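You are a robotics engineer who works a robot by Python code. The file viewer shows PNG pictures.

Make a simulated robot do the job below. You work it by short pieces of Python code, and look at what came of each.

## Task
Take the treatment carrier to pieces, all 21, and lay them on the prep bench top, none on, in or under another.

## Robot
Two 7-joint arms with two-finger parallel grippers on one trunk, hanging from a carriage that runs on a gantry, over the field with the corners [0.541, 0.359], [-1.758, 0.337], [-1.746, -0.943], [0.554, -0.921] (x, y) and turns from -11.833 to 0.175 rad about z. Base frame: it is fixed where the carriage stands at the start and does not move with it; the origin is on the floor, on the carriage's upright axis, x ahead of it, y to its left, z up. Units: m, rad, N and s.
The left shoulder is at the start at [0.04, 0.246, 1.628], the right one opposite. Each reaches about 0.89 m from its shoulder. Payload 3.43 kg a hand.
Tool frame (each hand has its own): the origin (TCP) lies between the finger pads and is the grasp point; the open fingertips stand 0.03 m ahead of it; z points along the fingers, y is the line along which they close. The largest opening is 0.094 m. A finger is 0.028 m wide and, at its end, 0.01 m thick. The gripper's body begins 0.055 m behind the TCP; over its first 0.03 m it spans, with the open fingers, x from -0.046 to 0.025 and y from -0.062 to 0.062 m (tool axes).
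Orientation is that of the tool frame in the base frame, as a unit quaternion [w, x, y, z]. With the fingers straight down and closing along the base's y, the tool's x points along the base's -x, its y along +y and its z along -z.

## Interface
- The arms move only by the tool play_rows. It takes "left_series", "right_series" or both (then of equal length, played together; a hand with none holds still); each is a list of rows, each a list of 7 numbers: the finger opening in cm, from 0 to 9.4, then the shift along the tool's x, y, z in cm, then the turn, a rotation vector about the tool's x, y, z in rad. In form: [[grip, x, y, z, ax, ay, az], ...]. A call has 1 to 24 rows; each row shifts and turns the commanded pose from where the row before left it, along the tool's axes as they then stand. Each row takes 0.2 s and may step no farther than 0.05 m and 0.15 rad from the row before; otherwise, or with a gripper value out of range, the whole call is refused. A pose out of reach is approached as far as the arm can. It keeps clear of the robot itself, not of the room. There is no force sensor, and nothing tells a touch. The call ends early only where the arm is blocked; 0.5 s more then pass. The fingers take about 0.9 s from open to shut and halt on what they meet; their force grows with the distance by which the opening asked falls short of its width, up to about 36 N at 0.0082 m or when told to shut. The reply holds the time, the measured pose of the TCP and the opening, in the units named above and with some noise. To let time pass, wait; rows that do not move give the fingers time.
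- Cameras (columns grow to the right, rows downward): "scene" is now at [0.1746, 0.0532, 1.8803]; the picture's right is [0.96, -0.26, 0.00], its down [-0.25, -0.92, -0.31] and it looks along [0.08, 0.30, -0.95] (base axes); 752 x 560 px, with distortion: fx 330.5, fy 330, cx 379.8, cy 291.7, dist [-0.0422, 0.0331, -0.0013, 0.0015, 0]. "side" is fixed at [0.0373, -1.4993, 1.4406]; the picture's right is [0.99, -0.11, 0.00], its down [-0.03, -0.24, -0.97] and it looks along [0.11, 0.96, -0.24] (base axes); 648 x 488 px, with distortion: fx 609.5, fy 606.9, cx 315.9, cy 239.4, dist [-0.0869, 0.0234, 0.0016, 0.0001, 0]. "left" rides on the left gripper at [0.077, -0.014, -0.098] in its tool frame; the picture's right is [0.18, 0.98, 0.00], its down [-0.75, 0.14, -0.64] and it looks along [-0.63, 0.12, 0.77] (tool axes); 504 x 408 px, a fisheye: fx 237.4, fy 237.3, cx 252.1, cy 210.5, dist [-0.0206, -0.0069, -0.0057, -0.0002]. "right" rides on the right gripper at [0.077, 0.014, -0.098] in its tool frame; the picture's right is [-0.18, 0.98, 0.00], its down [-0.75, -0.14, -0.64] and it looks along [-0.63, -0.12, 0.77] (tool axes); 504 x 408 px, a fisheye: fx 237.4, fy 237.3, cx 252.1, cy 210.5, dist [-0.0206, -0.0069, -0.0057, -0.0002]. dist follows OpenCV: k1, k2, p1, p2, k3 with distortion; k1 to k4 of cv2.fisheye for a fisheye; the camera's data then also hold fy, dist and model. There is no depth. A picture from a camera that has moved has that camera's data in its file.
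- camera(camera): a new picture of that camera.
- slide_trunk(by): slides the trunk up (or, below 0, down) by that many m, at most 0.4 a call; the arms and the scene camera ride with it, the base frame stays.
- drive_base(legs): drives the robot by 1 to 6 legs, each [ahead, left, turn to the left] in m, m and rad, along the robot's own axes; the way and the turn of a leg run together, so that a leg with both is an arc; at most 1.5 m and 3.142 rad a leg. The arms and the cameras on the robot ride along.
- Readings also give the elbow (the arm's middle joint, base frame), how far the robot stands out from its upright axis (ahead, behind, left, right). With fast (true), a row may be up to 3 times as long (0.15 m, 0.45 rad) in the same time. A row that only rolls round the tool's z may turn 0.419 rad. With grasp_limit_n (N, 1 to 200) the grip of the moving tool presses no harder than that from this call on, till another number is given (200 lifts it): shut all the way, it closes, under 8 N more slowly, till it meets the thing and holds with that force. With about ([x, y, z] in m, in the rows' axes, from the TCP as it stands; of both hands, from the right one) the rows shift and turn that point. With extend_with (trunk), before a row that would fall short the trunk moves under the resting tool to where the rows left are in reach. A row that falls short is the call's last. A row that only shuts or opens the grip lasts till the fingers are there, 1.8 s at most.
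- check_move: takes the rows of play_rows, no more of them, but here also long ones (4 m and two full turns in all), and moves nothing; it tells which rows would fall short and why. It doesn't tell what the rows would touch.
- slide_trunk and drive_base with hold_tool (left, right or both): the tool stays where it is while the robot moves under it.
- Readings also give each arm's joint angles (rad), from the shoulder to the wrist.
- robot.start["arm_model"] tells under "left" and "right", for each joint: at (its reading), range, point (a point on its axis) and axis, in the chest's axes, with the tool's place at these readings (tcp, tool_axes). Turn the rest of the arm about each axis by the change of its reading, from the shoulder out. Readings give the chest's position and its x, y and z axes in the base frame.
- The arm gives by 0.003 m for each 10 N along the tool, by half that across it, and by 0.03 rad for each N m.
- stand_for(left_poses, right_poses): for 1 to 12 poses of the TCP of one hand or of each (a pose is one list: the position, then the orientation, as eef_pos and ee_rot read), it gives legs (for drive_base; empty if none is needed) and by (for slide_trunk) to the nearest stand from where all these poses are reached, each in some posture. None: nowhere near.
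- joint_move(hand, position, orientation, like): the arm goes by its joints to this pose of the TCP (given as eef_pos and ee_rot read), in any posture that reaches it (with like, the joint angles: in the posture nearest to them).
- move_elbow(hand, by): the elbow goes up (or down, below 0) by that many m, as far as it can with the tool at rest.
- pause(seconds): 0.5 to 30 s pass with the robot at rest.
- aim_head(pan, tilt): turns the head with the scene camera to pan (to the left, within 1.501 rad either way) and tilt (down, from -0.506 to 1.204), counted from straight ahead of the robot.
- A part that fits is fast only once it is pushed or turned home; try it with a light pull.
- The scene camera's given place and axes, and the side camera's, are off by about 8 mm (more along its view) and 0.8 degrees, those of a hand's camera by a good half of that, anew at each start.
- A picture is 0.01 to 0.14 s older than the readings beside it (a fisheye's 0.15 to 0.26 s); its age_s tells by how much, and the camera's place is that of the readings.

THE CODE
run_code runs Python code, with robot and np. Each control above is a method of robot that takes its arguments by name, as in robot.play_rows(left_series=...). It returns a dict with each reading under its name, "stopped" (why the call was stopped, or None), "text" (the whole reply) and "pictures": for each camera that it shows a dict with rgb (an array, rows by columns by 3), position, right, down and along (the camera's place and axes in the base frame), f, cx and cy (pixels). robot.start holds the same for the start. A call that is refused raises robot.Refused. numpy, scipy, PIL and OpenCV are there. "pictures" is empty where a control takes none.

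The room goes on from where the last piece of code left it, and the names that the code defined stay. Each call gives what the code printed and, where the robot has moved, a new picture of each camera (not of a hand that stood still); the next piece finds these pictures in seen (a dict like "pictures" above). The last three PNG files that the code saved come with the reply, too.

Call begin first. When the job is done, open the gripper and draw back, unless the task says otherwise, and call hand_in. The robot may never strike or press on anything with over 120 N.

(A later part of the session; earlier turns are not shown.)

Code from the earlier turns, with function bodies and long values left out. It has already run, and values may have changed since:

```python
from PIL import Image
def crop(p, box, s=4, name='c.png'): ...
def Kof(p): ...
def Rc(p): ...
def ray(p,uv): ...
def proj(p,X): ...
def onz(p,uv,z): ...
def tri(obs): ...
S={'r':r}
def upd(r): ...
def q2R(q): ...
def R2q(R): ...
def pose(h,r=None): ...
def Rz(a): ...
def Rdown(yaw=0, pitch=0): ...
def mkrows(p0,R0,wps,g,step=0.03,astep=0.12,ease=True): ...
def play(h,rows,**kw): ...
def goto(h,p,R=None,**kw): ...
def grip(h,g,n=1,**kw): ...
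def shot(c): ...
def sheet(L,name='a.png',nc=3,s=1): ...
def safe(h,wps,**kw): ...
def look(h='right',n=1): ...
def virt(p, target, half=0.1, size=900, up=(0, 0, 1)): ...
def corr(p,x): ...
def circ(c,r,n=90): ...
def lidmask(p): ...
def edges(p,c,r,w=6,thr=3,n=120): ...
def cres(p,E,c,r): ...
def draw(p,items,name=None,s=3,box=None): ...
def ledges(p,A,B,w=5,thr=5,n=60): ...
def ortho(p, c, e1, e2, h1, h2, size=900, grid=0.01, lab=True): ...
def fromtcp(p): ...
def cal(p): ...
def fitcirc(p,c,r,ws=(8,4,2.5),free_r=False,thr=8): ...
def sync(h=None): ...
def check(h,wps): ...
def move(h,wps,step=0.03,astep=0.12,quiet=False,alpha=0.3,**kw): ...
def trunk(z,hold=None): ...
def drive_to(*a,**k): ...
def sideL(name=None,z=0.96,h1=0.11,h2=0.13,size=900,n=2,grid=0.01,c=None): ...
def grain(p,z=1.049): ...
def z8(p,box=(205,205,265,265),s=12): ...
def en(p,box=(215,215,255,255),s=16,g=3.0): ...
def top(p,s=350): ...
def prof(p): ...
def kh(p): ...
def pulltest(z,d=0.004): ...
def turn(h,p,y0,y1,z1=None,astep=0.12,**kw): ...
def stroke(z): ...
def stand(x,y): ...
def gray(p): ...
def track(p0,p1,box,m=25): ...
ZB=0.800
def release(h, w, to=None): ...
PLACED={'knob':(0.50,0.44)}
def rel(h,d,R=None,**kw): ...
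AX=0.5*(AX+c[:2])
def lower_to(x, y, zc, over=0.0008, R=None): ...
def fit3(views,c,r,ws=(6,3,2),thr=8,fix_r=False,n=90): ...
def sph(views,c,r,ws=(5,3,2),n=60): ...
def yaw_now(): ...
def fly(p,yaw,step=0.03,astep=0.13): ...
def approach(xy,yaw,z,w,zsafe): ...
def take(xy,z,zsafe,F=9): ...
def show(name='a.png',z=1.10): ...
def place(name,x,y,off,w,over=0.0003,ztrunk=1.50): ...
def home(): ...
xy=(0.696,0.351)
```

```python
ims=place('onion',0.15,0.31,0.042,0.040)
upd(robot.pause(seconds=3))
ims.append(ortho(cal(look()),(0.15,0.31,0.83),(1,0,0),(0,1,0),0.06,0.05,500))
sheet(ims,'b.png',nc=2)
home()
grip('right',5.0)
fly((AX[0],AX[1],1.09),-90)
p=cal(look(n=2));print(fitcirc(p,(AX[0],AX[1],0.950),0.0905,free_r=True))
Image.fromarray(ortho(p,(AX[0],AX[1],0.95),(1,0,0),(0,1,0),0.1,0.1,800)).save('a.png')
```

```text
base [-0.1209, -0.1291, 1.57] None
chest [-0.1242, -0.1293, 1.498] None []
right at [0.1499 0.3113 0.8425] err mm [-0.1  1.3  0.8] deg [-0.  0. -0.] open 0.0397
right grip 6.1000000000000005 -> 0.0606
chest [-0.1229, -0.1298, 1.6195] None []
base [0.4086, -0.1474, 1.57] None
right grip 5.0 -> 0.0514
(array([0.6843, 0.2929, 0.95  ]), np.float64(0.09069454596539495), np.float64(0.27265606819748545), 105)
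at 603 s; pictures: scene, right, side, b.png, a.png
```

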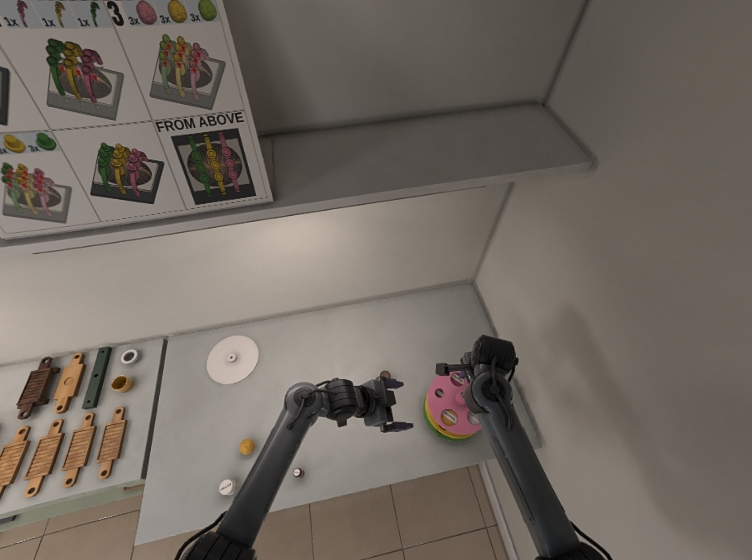

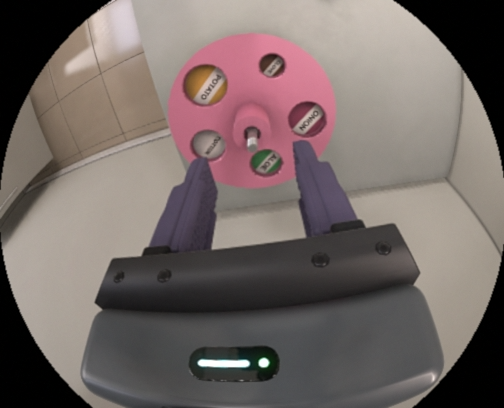

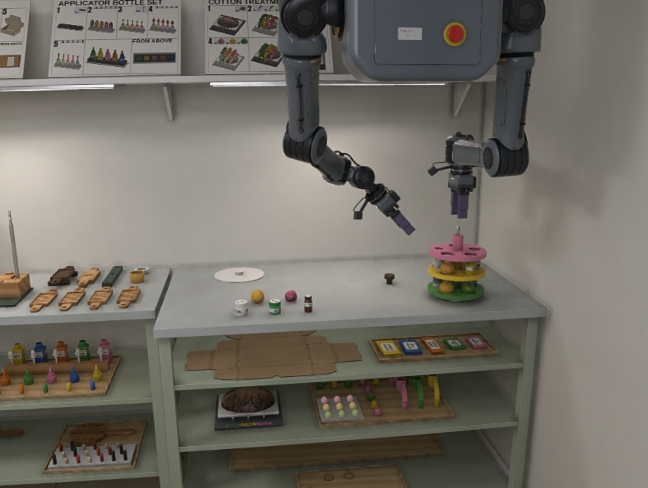

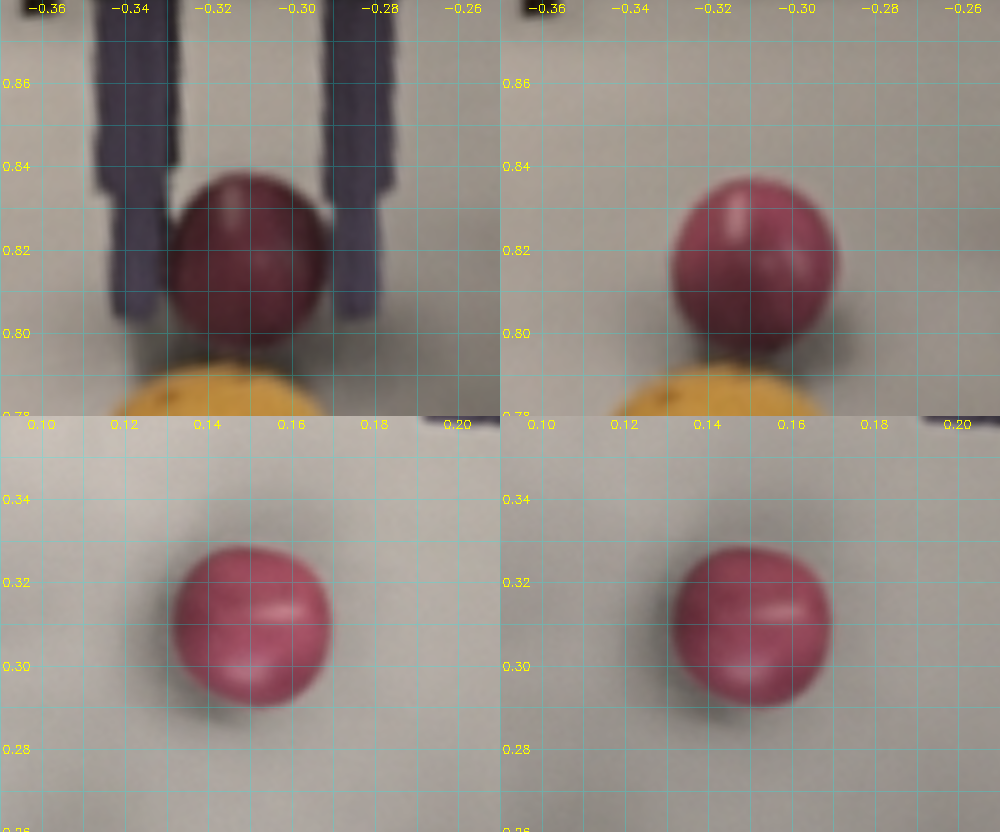

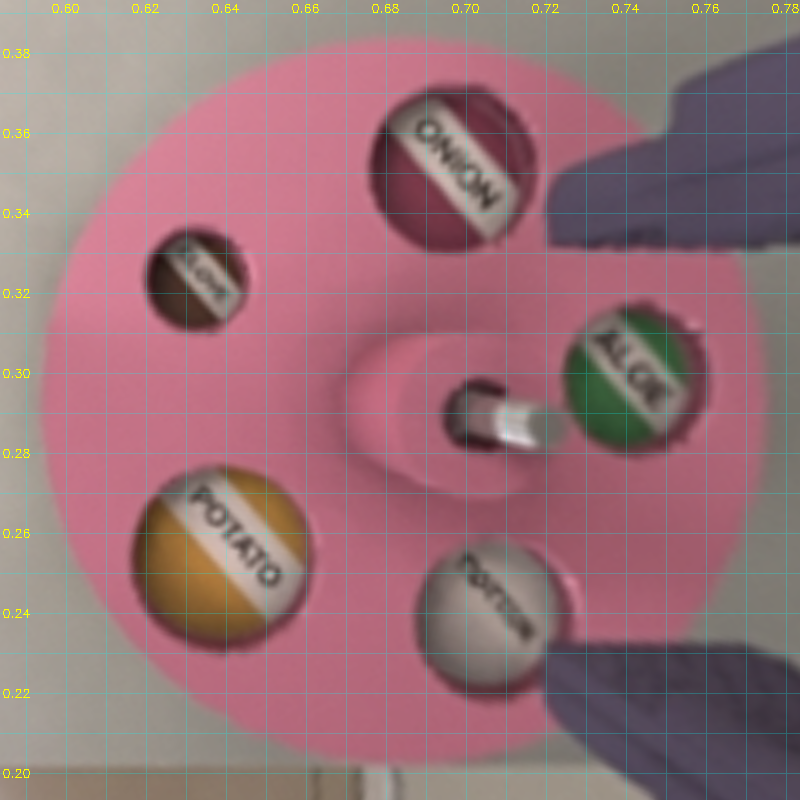

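```python
AX=np.array([0.6837,0.2928])
safe('right',[((AX[0],AX[1],1.04),None)],alpha=0.5)
safe('right',[((AX[0],AX[1],0.992),None)],step=0.008)
grip('right',0,grasp_limit_n=20)
zg=pose('right')[0][2]
I1=sideL(z=0.93,h1=0.11,h2=0.15,n=1,size=800)
goto('right',(AX[0],AX[1],1.012),None,step=0.004,alpha=0)
I2=sideL(z=0.93,h1=0.11,h2=0.15,n=1,size=800)
sheet([I1,I2],nc=2);print(zg)
```

```text
right at [0.6845 0.2935 1.0401] err mm [0.8 0.7 0.1] deg [-0.1  0.1 -0.1] open 0.0516
right at [0.6844 0.2926 0.9917] err mm [ 0.7 -0.2 -0.3] deg [-0.   0.1 -0. ] open 0.0516
right grip 0 -> 0.0324
right at [0.6833 0.293  1.0118] err mm [-0.4  0.2 -0.2] deg [-0.  0. -0.] open 0.0324
0.9917
at 611 s; pictures: scene, right, side, a.png
```

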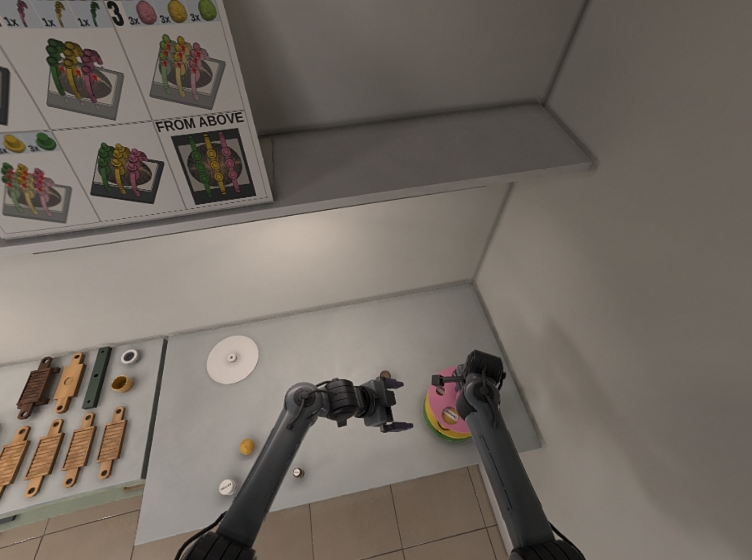

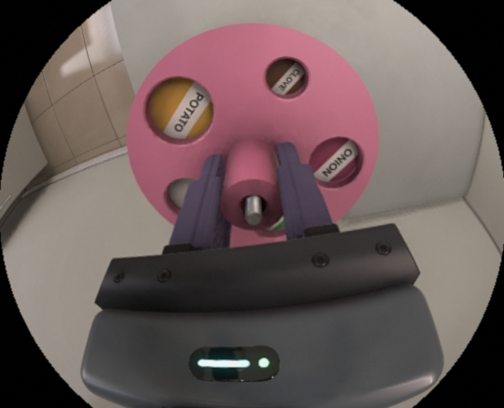

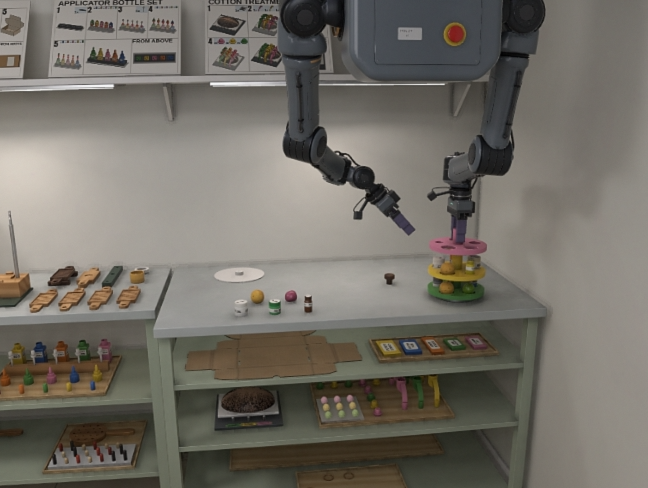

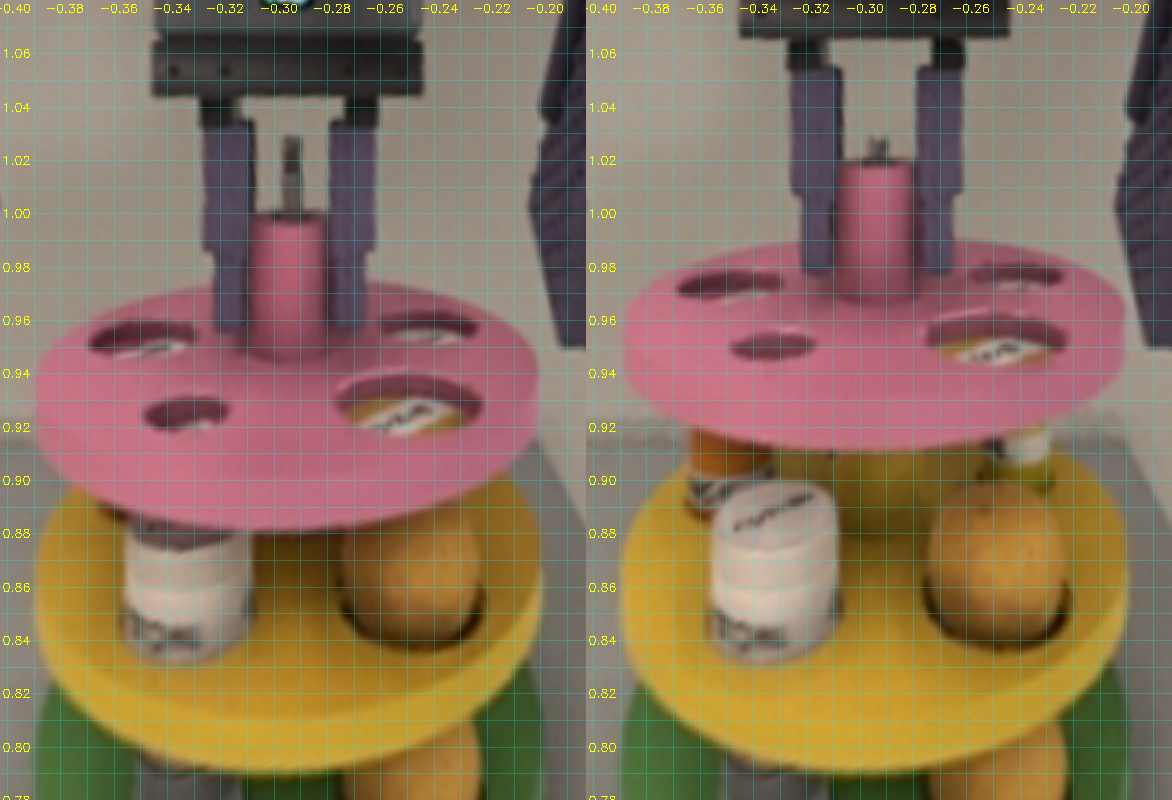

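```python
safe('right',[((AX[0],AX[1],1.06),None)],step=0.006,alpha=0)
safe('right',[((AX[0],AX[1],1.107),None)],step=0.006)
I1=sideL('a.png',z=1.0,h1=0.11,h2=0.12,n=2,size=1000)
```

```text
right at [0.6837 0.2915 1.0595] err mm [ 0.  -1.3 -0.5] deg [-0.  0. -0.] open 0.0324
right at [0.6838 0.2925 1.1065] err mm [ 0.1 -0.3 -0.5] deg [-0.   0.   0.1] open 0.0324
at 617 s; pictures: scene, right, side, a.png
```

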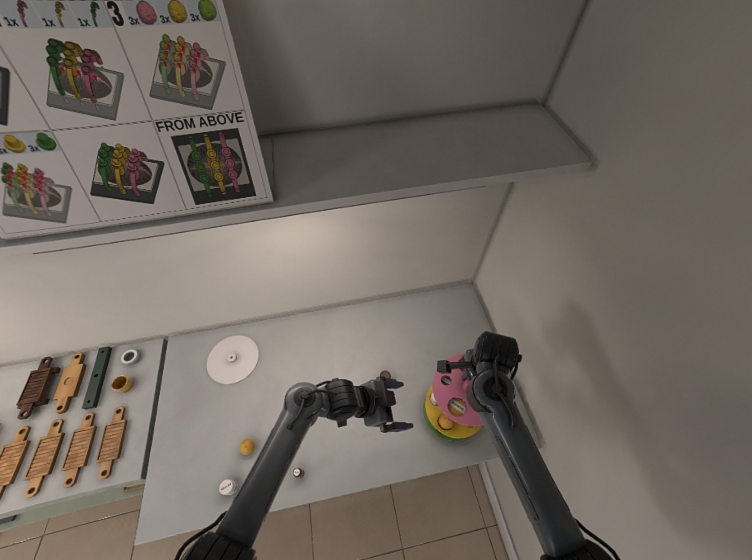

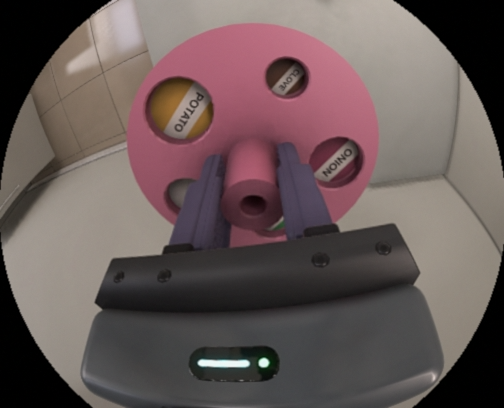

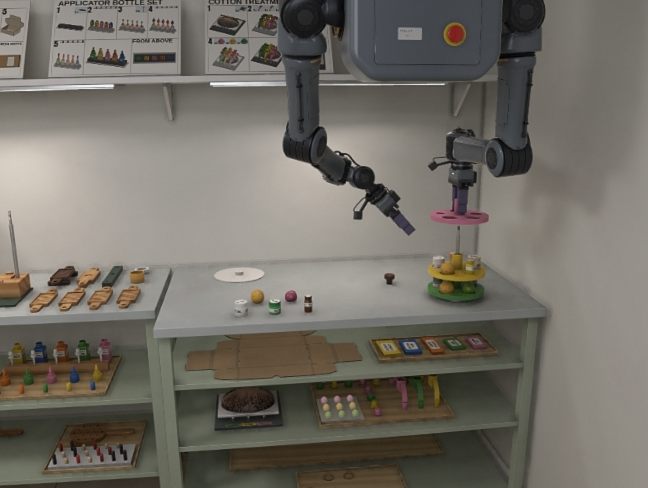

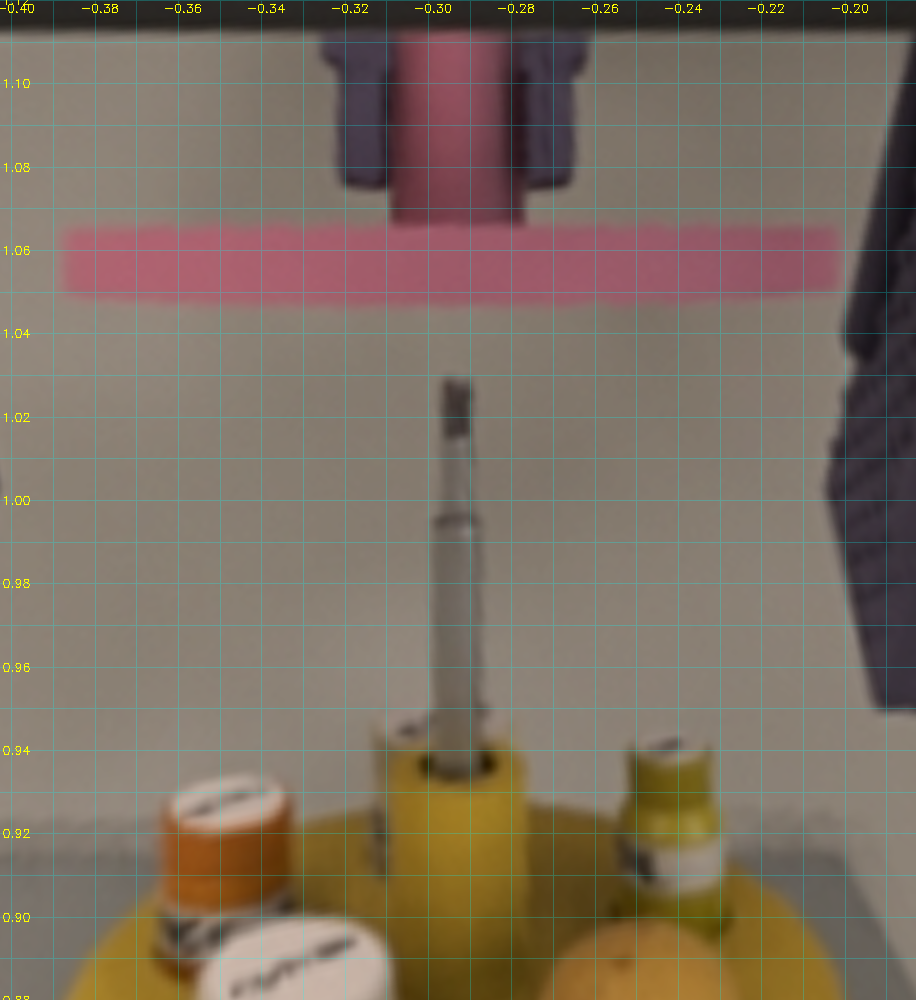

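```python
x_,y_=0.655,0.60
stand(x_,y_);trunk(1.52)
lower_to(x_,y_,ZB+0.0555,0.0005,Rdown(-90))
print(S['r']['right_elbow'])
a=sideL(z=0.83,h1=0.12,h2=0.07,c=(x_,y_),n=1,size=750)
release('right',0.033)
goto('right',(x_,y_,0.91),None,step=0.01,quiet=True)
safe('right',[((x_,y_,1.0),None)],quiet=True)
b=sideL(z=0.83,h1=0.12,h2=0.07,c=(x_,y_),n=1,size=750)
sheet([a,b],'b.png',nc=2);PLACED['pink']=(x_,y_)
home()
grip('right',9.4)
T2=[]
for p,yaw in [((AX[0],AX[1]+0.02,1.08),0),((AX[0]+0.01,AX[1],1.08),-90),((AX[0]+0.0,AX[1]+0.02,1.08),60)]:
    fly(p,yaw);T2.append(cal(look(n=3)))
print('tray',fit3(T2,(AX[0],AX[1],0.888),0.0905))
sheet([ortho(p,(AX[0],AX[1],0.915),(1,0,0),(0,1,0),0.1,0.1,750) for p in T2[:2]],'a.png',nc=2)
```

```text
base [0.3928, 0.1624, 1.582] None
chest [0.3899, 0.1626, 1.5207] None []
right at [0.6561 0.6001 0.8548] err mm [ 1.1  0.1 -0.2] deg [ 0.  0. -0.] open 0.0324
[0.595, 0.2813, 1.1919]
right grip 5.300000000000001 -> 0.0528
chest [0.3909, 0.1612, 1.6181] None []
base [0.4102, -0.1495, 1.565] None
right grip 9.4 -> 0.0938
tray (array([0.6829, 0.2924, 0.8868, 0.0906]), 0.33)
at 652 s; pictures: scene, right, side, b.png, a.png
```

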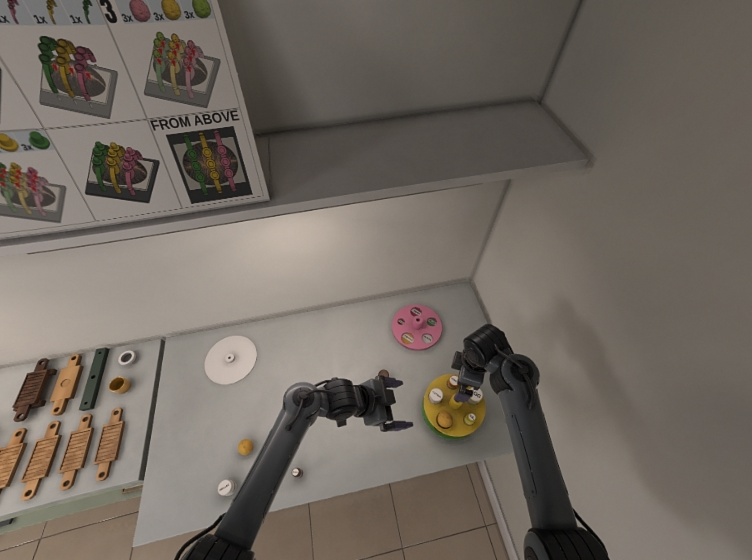

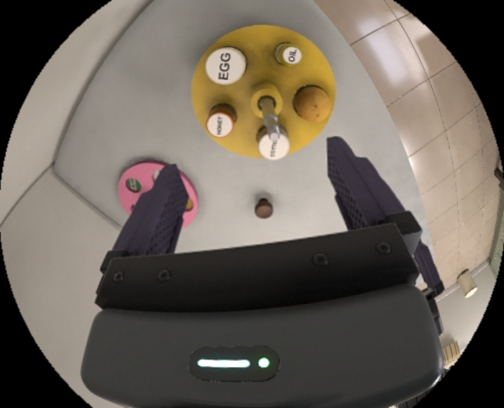

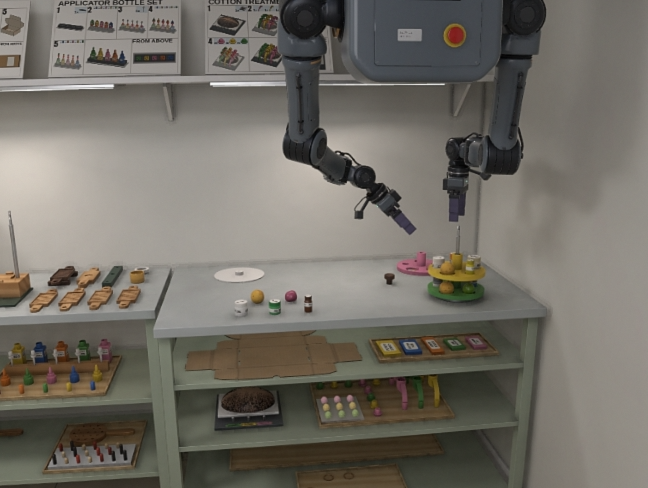

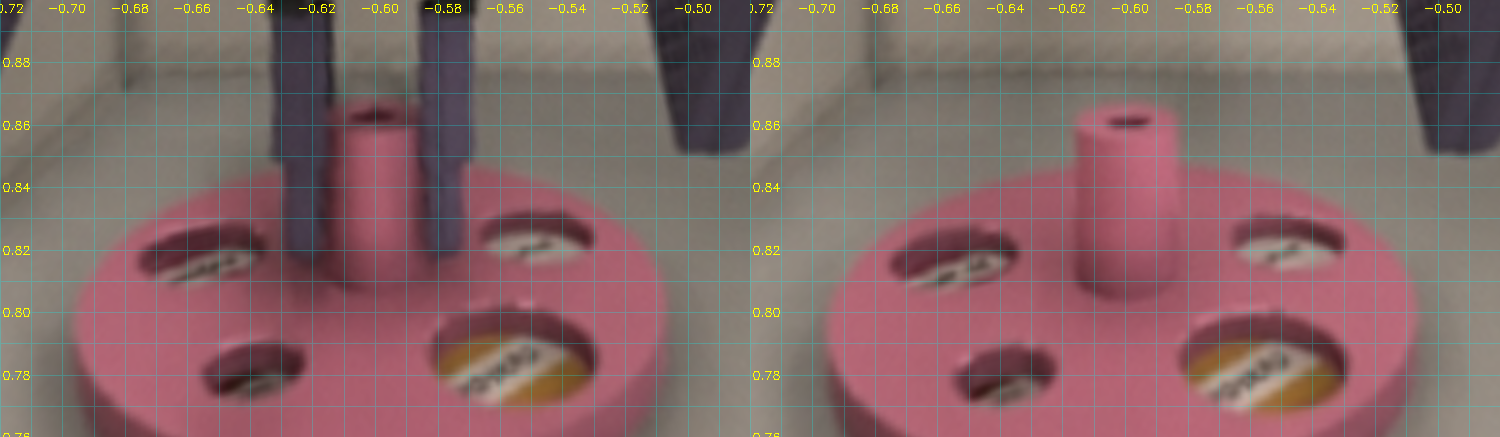

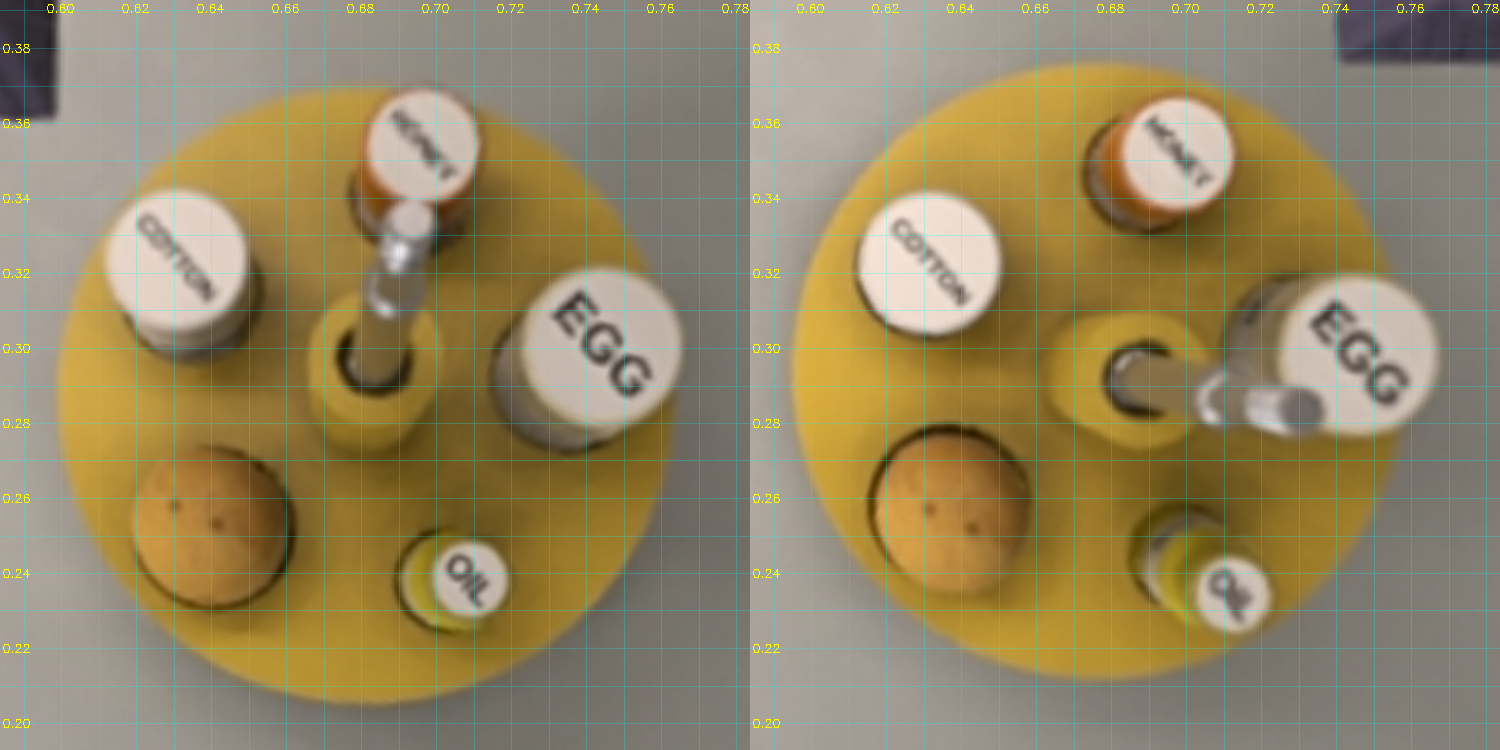

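```python
print({k:fit3(T2,c,r_,ws=(4,3,2),thr=15,n=40) for k,(c,r_) in {'egg':((0.7428,0.2993,0.92),0.02),'honey':((0.696,0.351,0.918),0.014),'cotton':((0.6324,0.3221,0.917),0.0188),'oil':((0.7075,0.2383,0.928),0.009)}.items()})
AX=np.array([0.6835,0.2927])
RT=Rdown(0,50)
def hubp(z,c=None,R=RT):
    c=AX if c is None else c
    return np.array([c[0],c[1],z])-0.015*R[:,2]
fly((AX[0],AX[1]-0.02,1.10),0)
grip('right',4.6)
safe('right',[(hubp(1.085),RT)])
print(check('right',[(hubp(0.925),RT)])['text'])
safe('right',[(hubp(1.0),RT)],step=0.012)
p=cal(look(n=2));print(S['r']['right_joint angles'])
I1=sideL('a.png',z=0.99,h1=0.16,h2=0.12,n=2,size=1000)
```

```text
{'egg': (array([0.7416, 0.2982, 0.9233, 0.0204]), 0.3), 'honey': (array([0.6956, 0.3505, 0.9218, 0.0143]), 0.27), 'cotton': (array([0.6313, 0.3224, 0.9175, 0.0184]), 0.29), 'oil': (array([0.7067, 0.2382, 0.9309, 0.0092]), 0.27)}
right grip 4.6 -> 0.0459
right at [0.6821 0.2802 1.0957] err mm [-1.4 -1.   1.1] deg [ 0.   0.1 -0.1] open 0.0459
every row is in reach
right at [0.6845 0.281  1.0086] err mm [ 1.  -0.2 -1. ] deg [-0.2 -0.  -0.1] open 0.0459
[-0.325, -0.005, 0.084, 1.538, -0.086, -0.344, -0.01]
at 663 s; pictures: scene, right, side, a.png
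```

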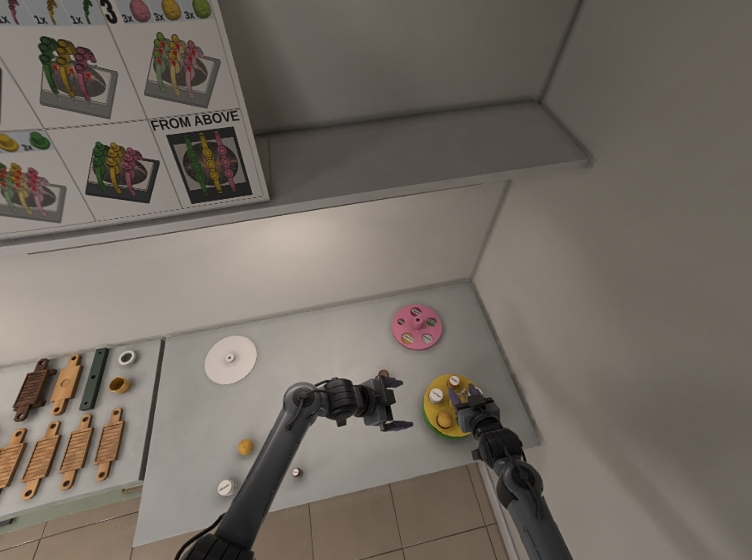

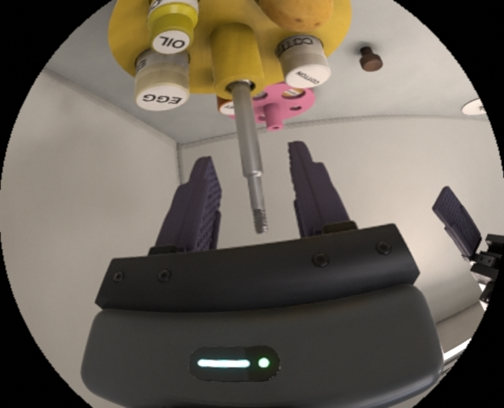

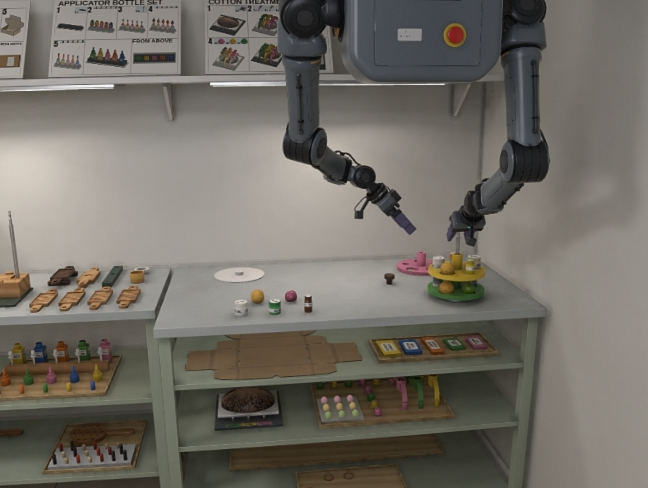

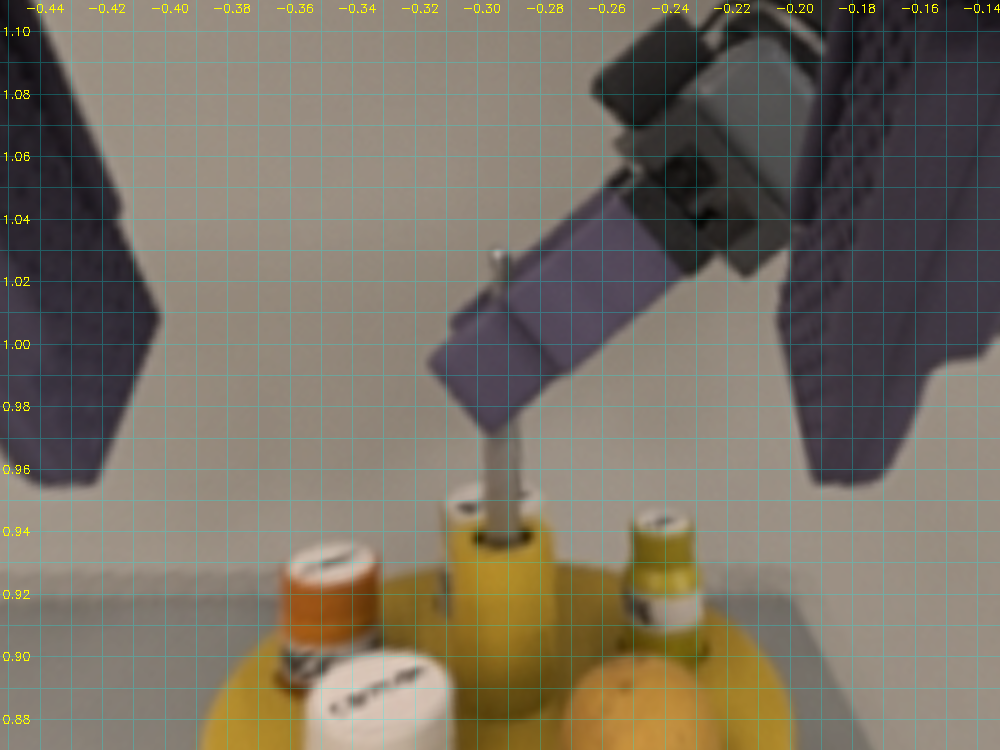

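```python
safe('right',[(hubp(0.955),RT)],step=0.008,alpha=0.5)
safe('right',[(hubp(0.926),RT)],step=0.005)
p=cal(look(n=2))
a=ortho(p,(AX[0],AX[1],0.93),(1,0,0),(0,0,1),0.08,0.06,750)
b=sideL(z=0.93,h1=0.08,h2=0.06,n=2,size=750)
sheet([a,b],nc=2)
```

```text
right at [0.6828 0.2813 0.965 ] err mm [-0.7  0.1  0.4] deg [-0.2  0.  -0.1] open 0.0459
right at [0.6852 0.2821 0.936 ] err mm [1.7 0.9 0.4] deg [-0.2  0.1 -0. ] open 0.0459
at 667 s; pictures: scene, right, side, a.png
```

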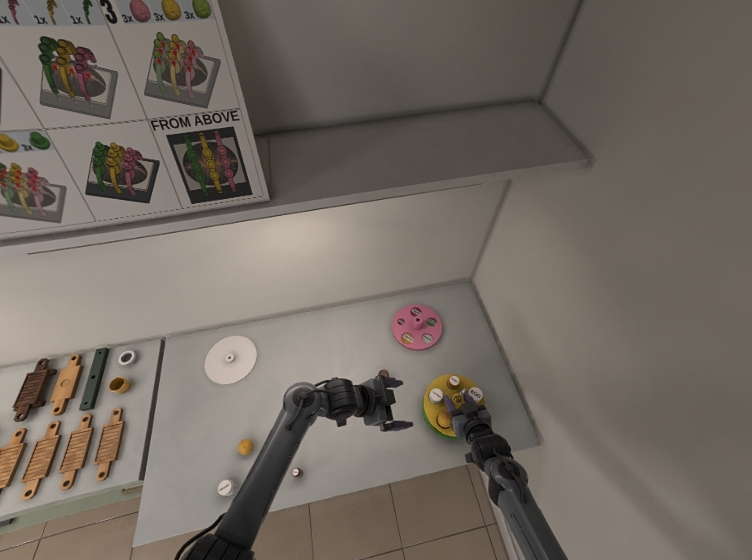

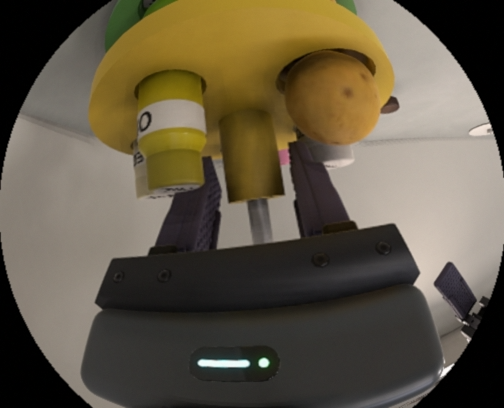

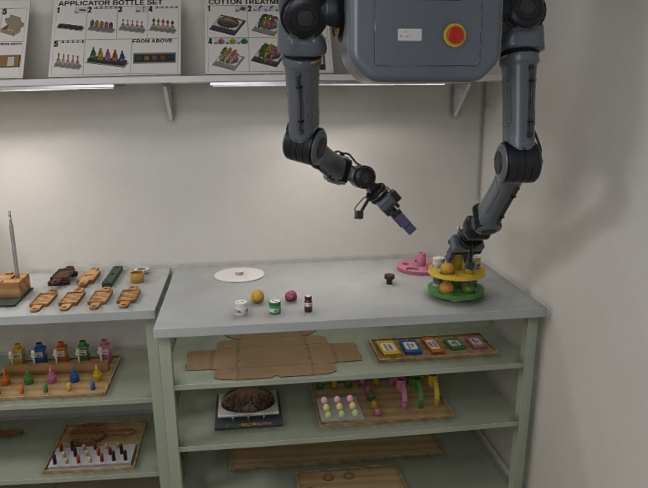

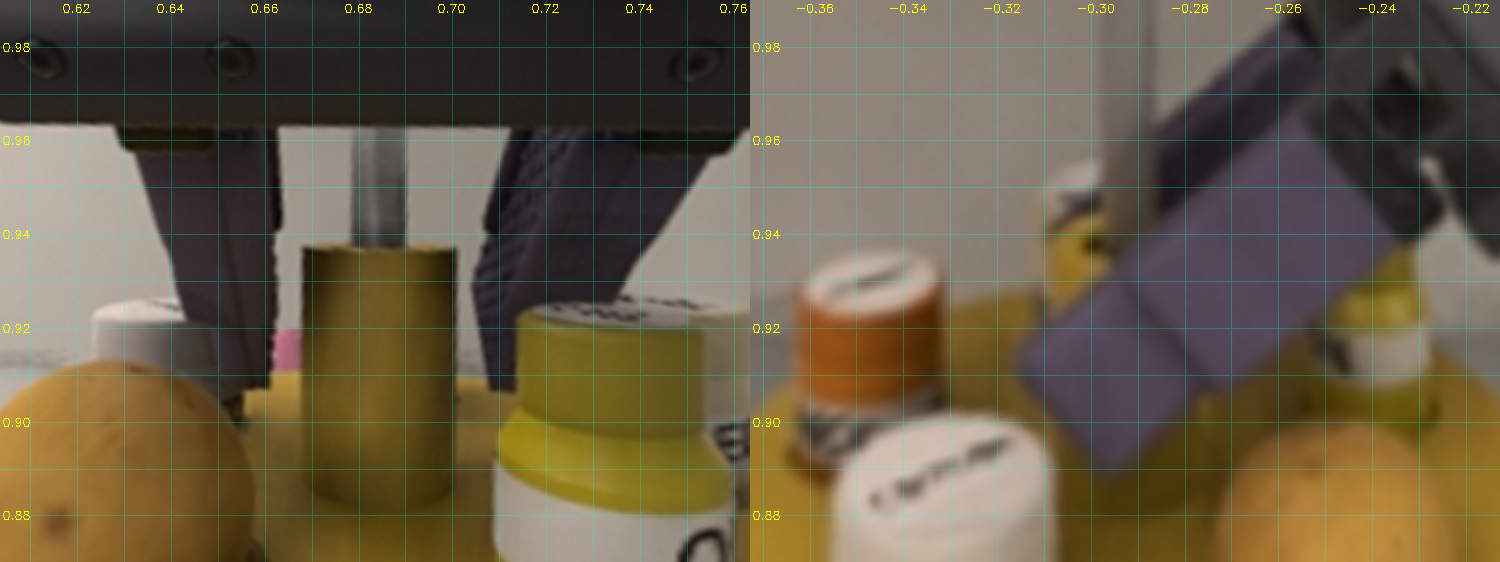

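```python
grip('right',0,grasp_limit_n=32)
zg=pose('right')[0][2];pa=cal(look())
I1=sideL(z=0.90,h1=0.11,h2=0.15,n=1,size=800)
goto('right',hubp(0.946),None,step=0.004,alpha=0)
I2=sideL(z=0.90,h1=0.11,h2=0.15,n=1,size=800);pb=cal(look())
sheet([I1,I2],nc=2);sheet([pa,pb],'b.png',nc=2);print(zg)
```

```text
right grip 0 -> 0.0321
right at [0.683  0.2822 0.9559] err mm [-0.5  1.   0.3] deg [ 0.1  0.  -0.1] open 0.0321
0.936
at 672 s; pictures: scene, right, side, a.png, b.png
```

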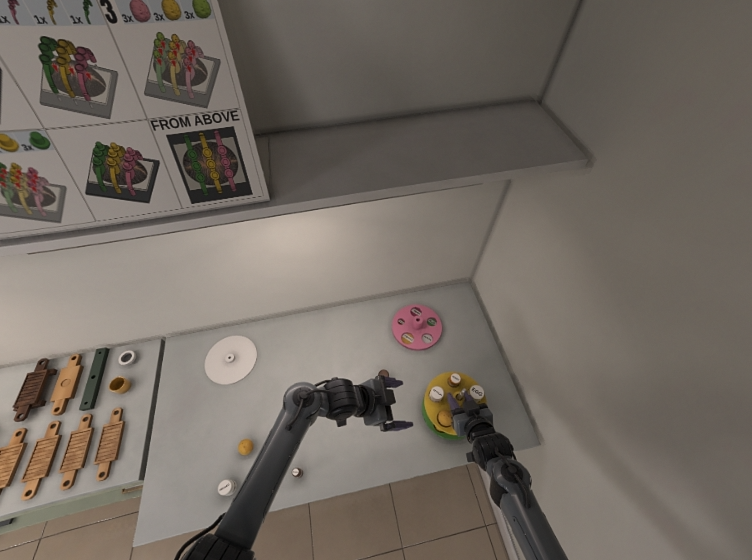

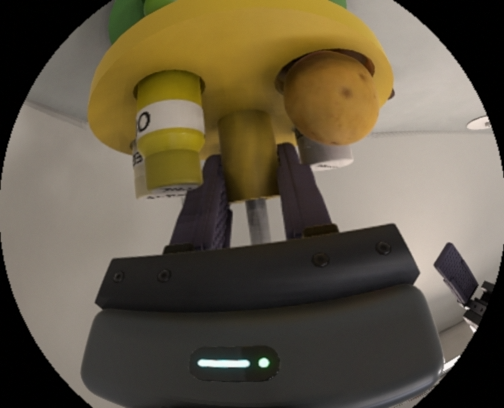

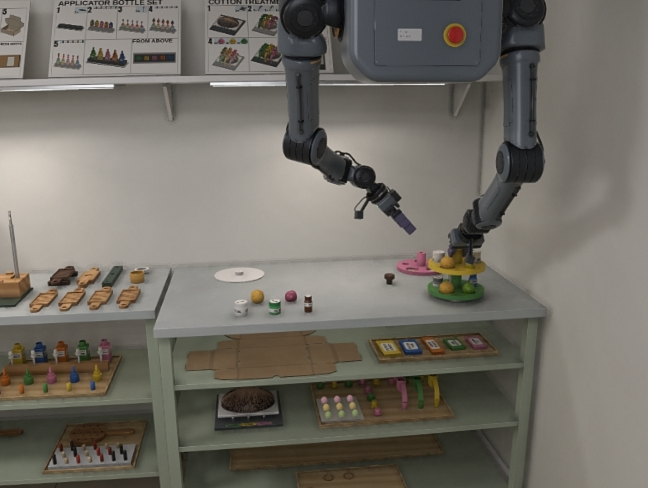

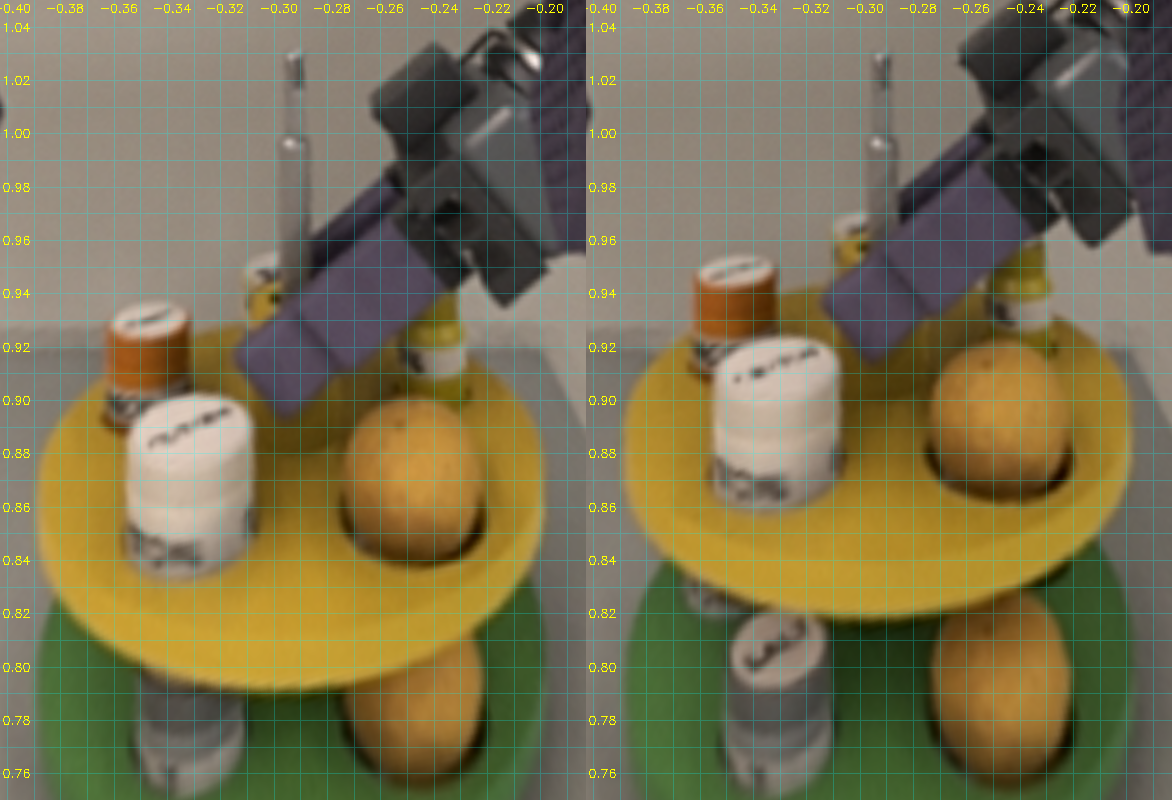

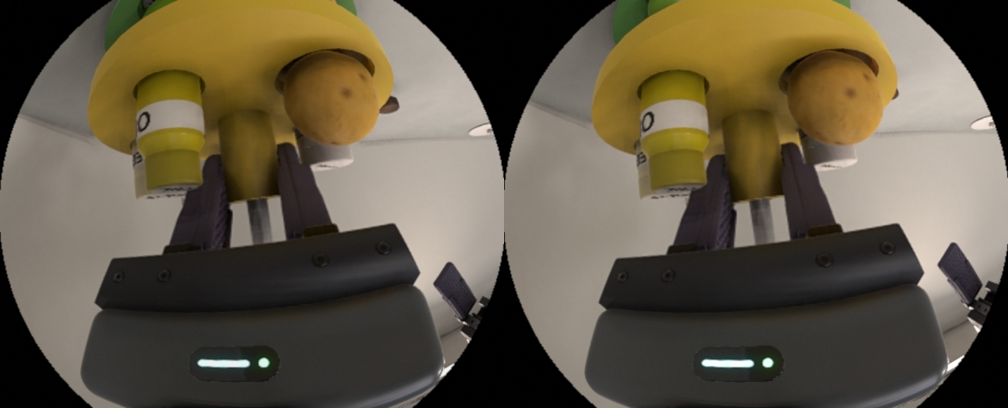

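```python
p0=look('left')
for z in (0.98,1.02,1.06,1.105):
    safe('right',[(hubp(z),None)],step=0.006,alpha=0.15)
    t=track(p0,look('left'),(225,35,295,62),m=15);print(t)
    if abs(t[1])>1.5 or abs(t[0])>2: break
I1=sideL('a.png',z=0.97,h1=0.12,h2=0.15,n=2,size=1000)
```

```text
right at [0.6841 0.2817 0.9892] err mm [ 0.6  0.5 -0.4] deg [ 0.1  0.  -0.1] open 0.0321
(0.0, 0.0, 1.0)
right at [0.6847 0.2836 1.0303] err mm [1.2 2.4 0.7] deg [ 0.1  0.  -0.1] open 0.0321
(-0.125, 0.0, 0.97)
right at [0.6837 0.2809 1.0703] err mm [ 0.2 -0.3  0.7] deg [-0.  -0.1 -0. ] open 0.0321
(-0.125, 0.0, 0.97)
right at [0.6837 0.2815 1.1146] err mm [ 0.2  0.3 -0. ] deg [ 0.1  0.  -0. ] open 0.0321
(-0.125, 0.0, 0.97)
at 685 s; pictures: scene, right, side, a.png
```

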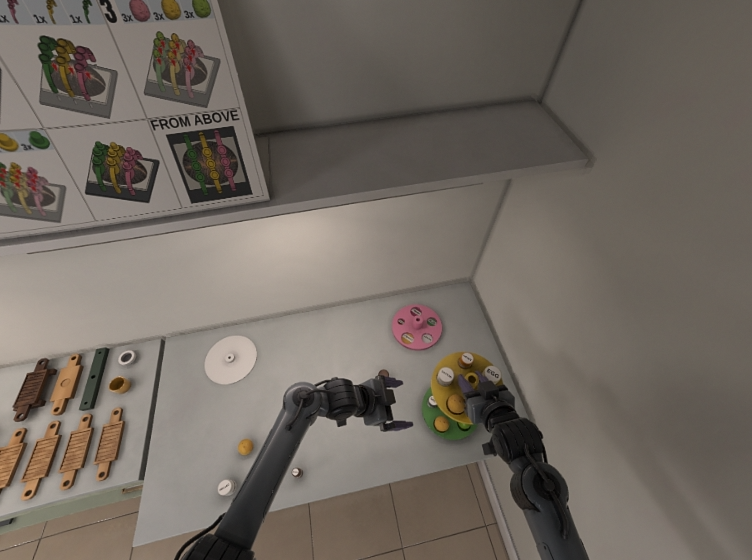

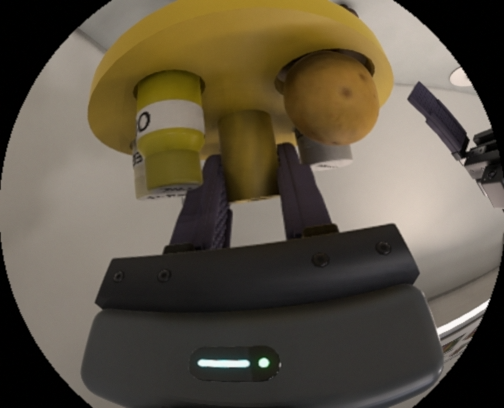

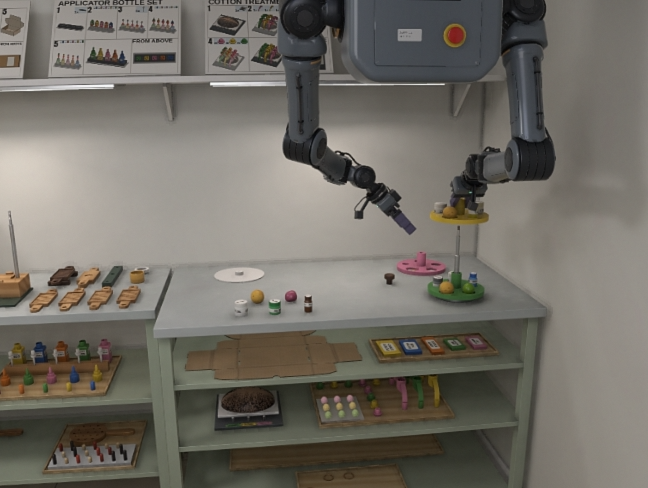

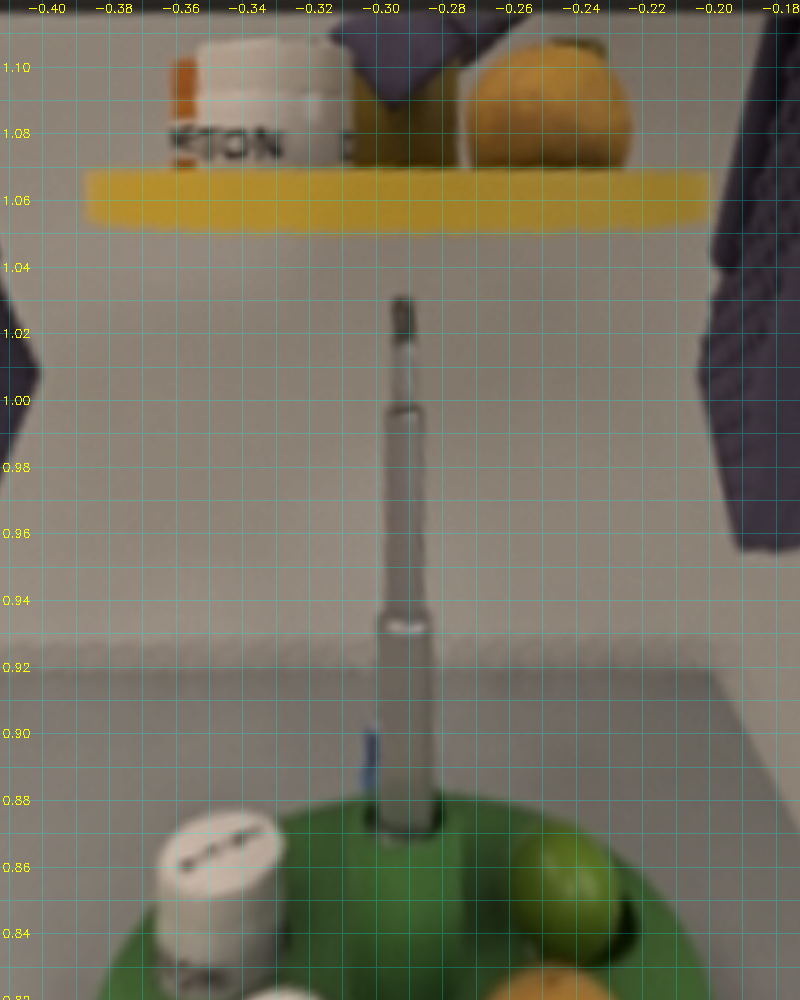

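```python
YC=np.array([0.20,0.58])
stand(*YC);trunk(1.52)
def tray_down(c,off):
    zc=ZB+off-0.015*np.cos(np.radians(50))   # grip point height at contact
    safe('right',[(hubp(zc+0.03,c),RT)],step=0.015,quiet=True)
    goto('right',hubp(zc+0.008,c),None,step=0.005,alpha=0.5)
    p0=look('left')
    for d in (0.003,0.001,-0.001,-0.002):
        goto('right',hubp(zc+d,c),None,step=0.002,alpha=0,quiet=True)
        print(d,pose('right')[0][2]-ZB,track(p0,look('left'),TB,m=15))
    return zc
pl=cal(look('left'));u=proj(pl,(YC[0]-0.09,YC[1],0.815));print(u)
TB=(int(u[0]-40),int(u[1]-8),int(u[0]+40),int(u[1]+30))
zc=tray_down(YC,0.0618)
a=sideL('a.png',z=0.83,h1=0.13,h2=0.09,c=YC,n=1,size=900)
```

```text
base [-0.0609, 0.1393, 1.575] None
chest [-0.0612, 0.1368, 1.5203] None []
[258.0937  93.7187]
right at [0.2019 0.5684 0.8688] err mm [ 1.9 -0.1 -1. ] deg [ 0.1 -0.  -0.2] open 0.0321
0.003 0.0645 (0.0, -2.5, 0.95)
0.001 0.06369999999999998 (0.125, -3.625, 0.88)
-0.001 0.060699999999999976 (1.375, -3.25, 0.69)
-0.002 0.060699999999999976 (1.25, -3.25, 0.68)
at 700 s; pictures: scene, right, left, side, a.png
```

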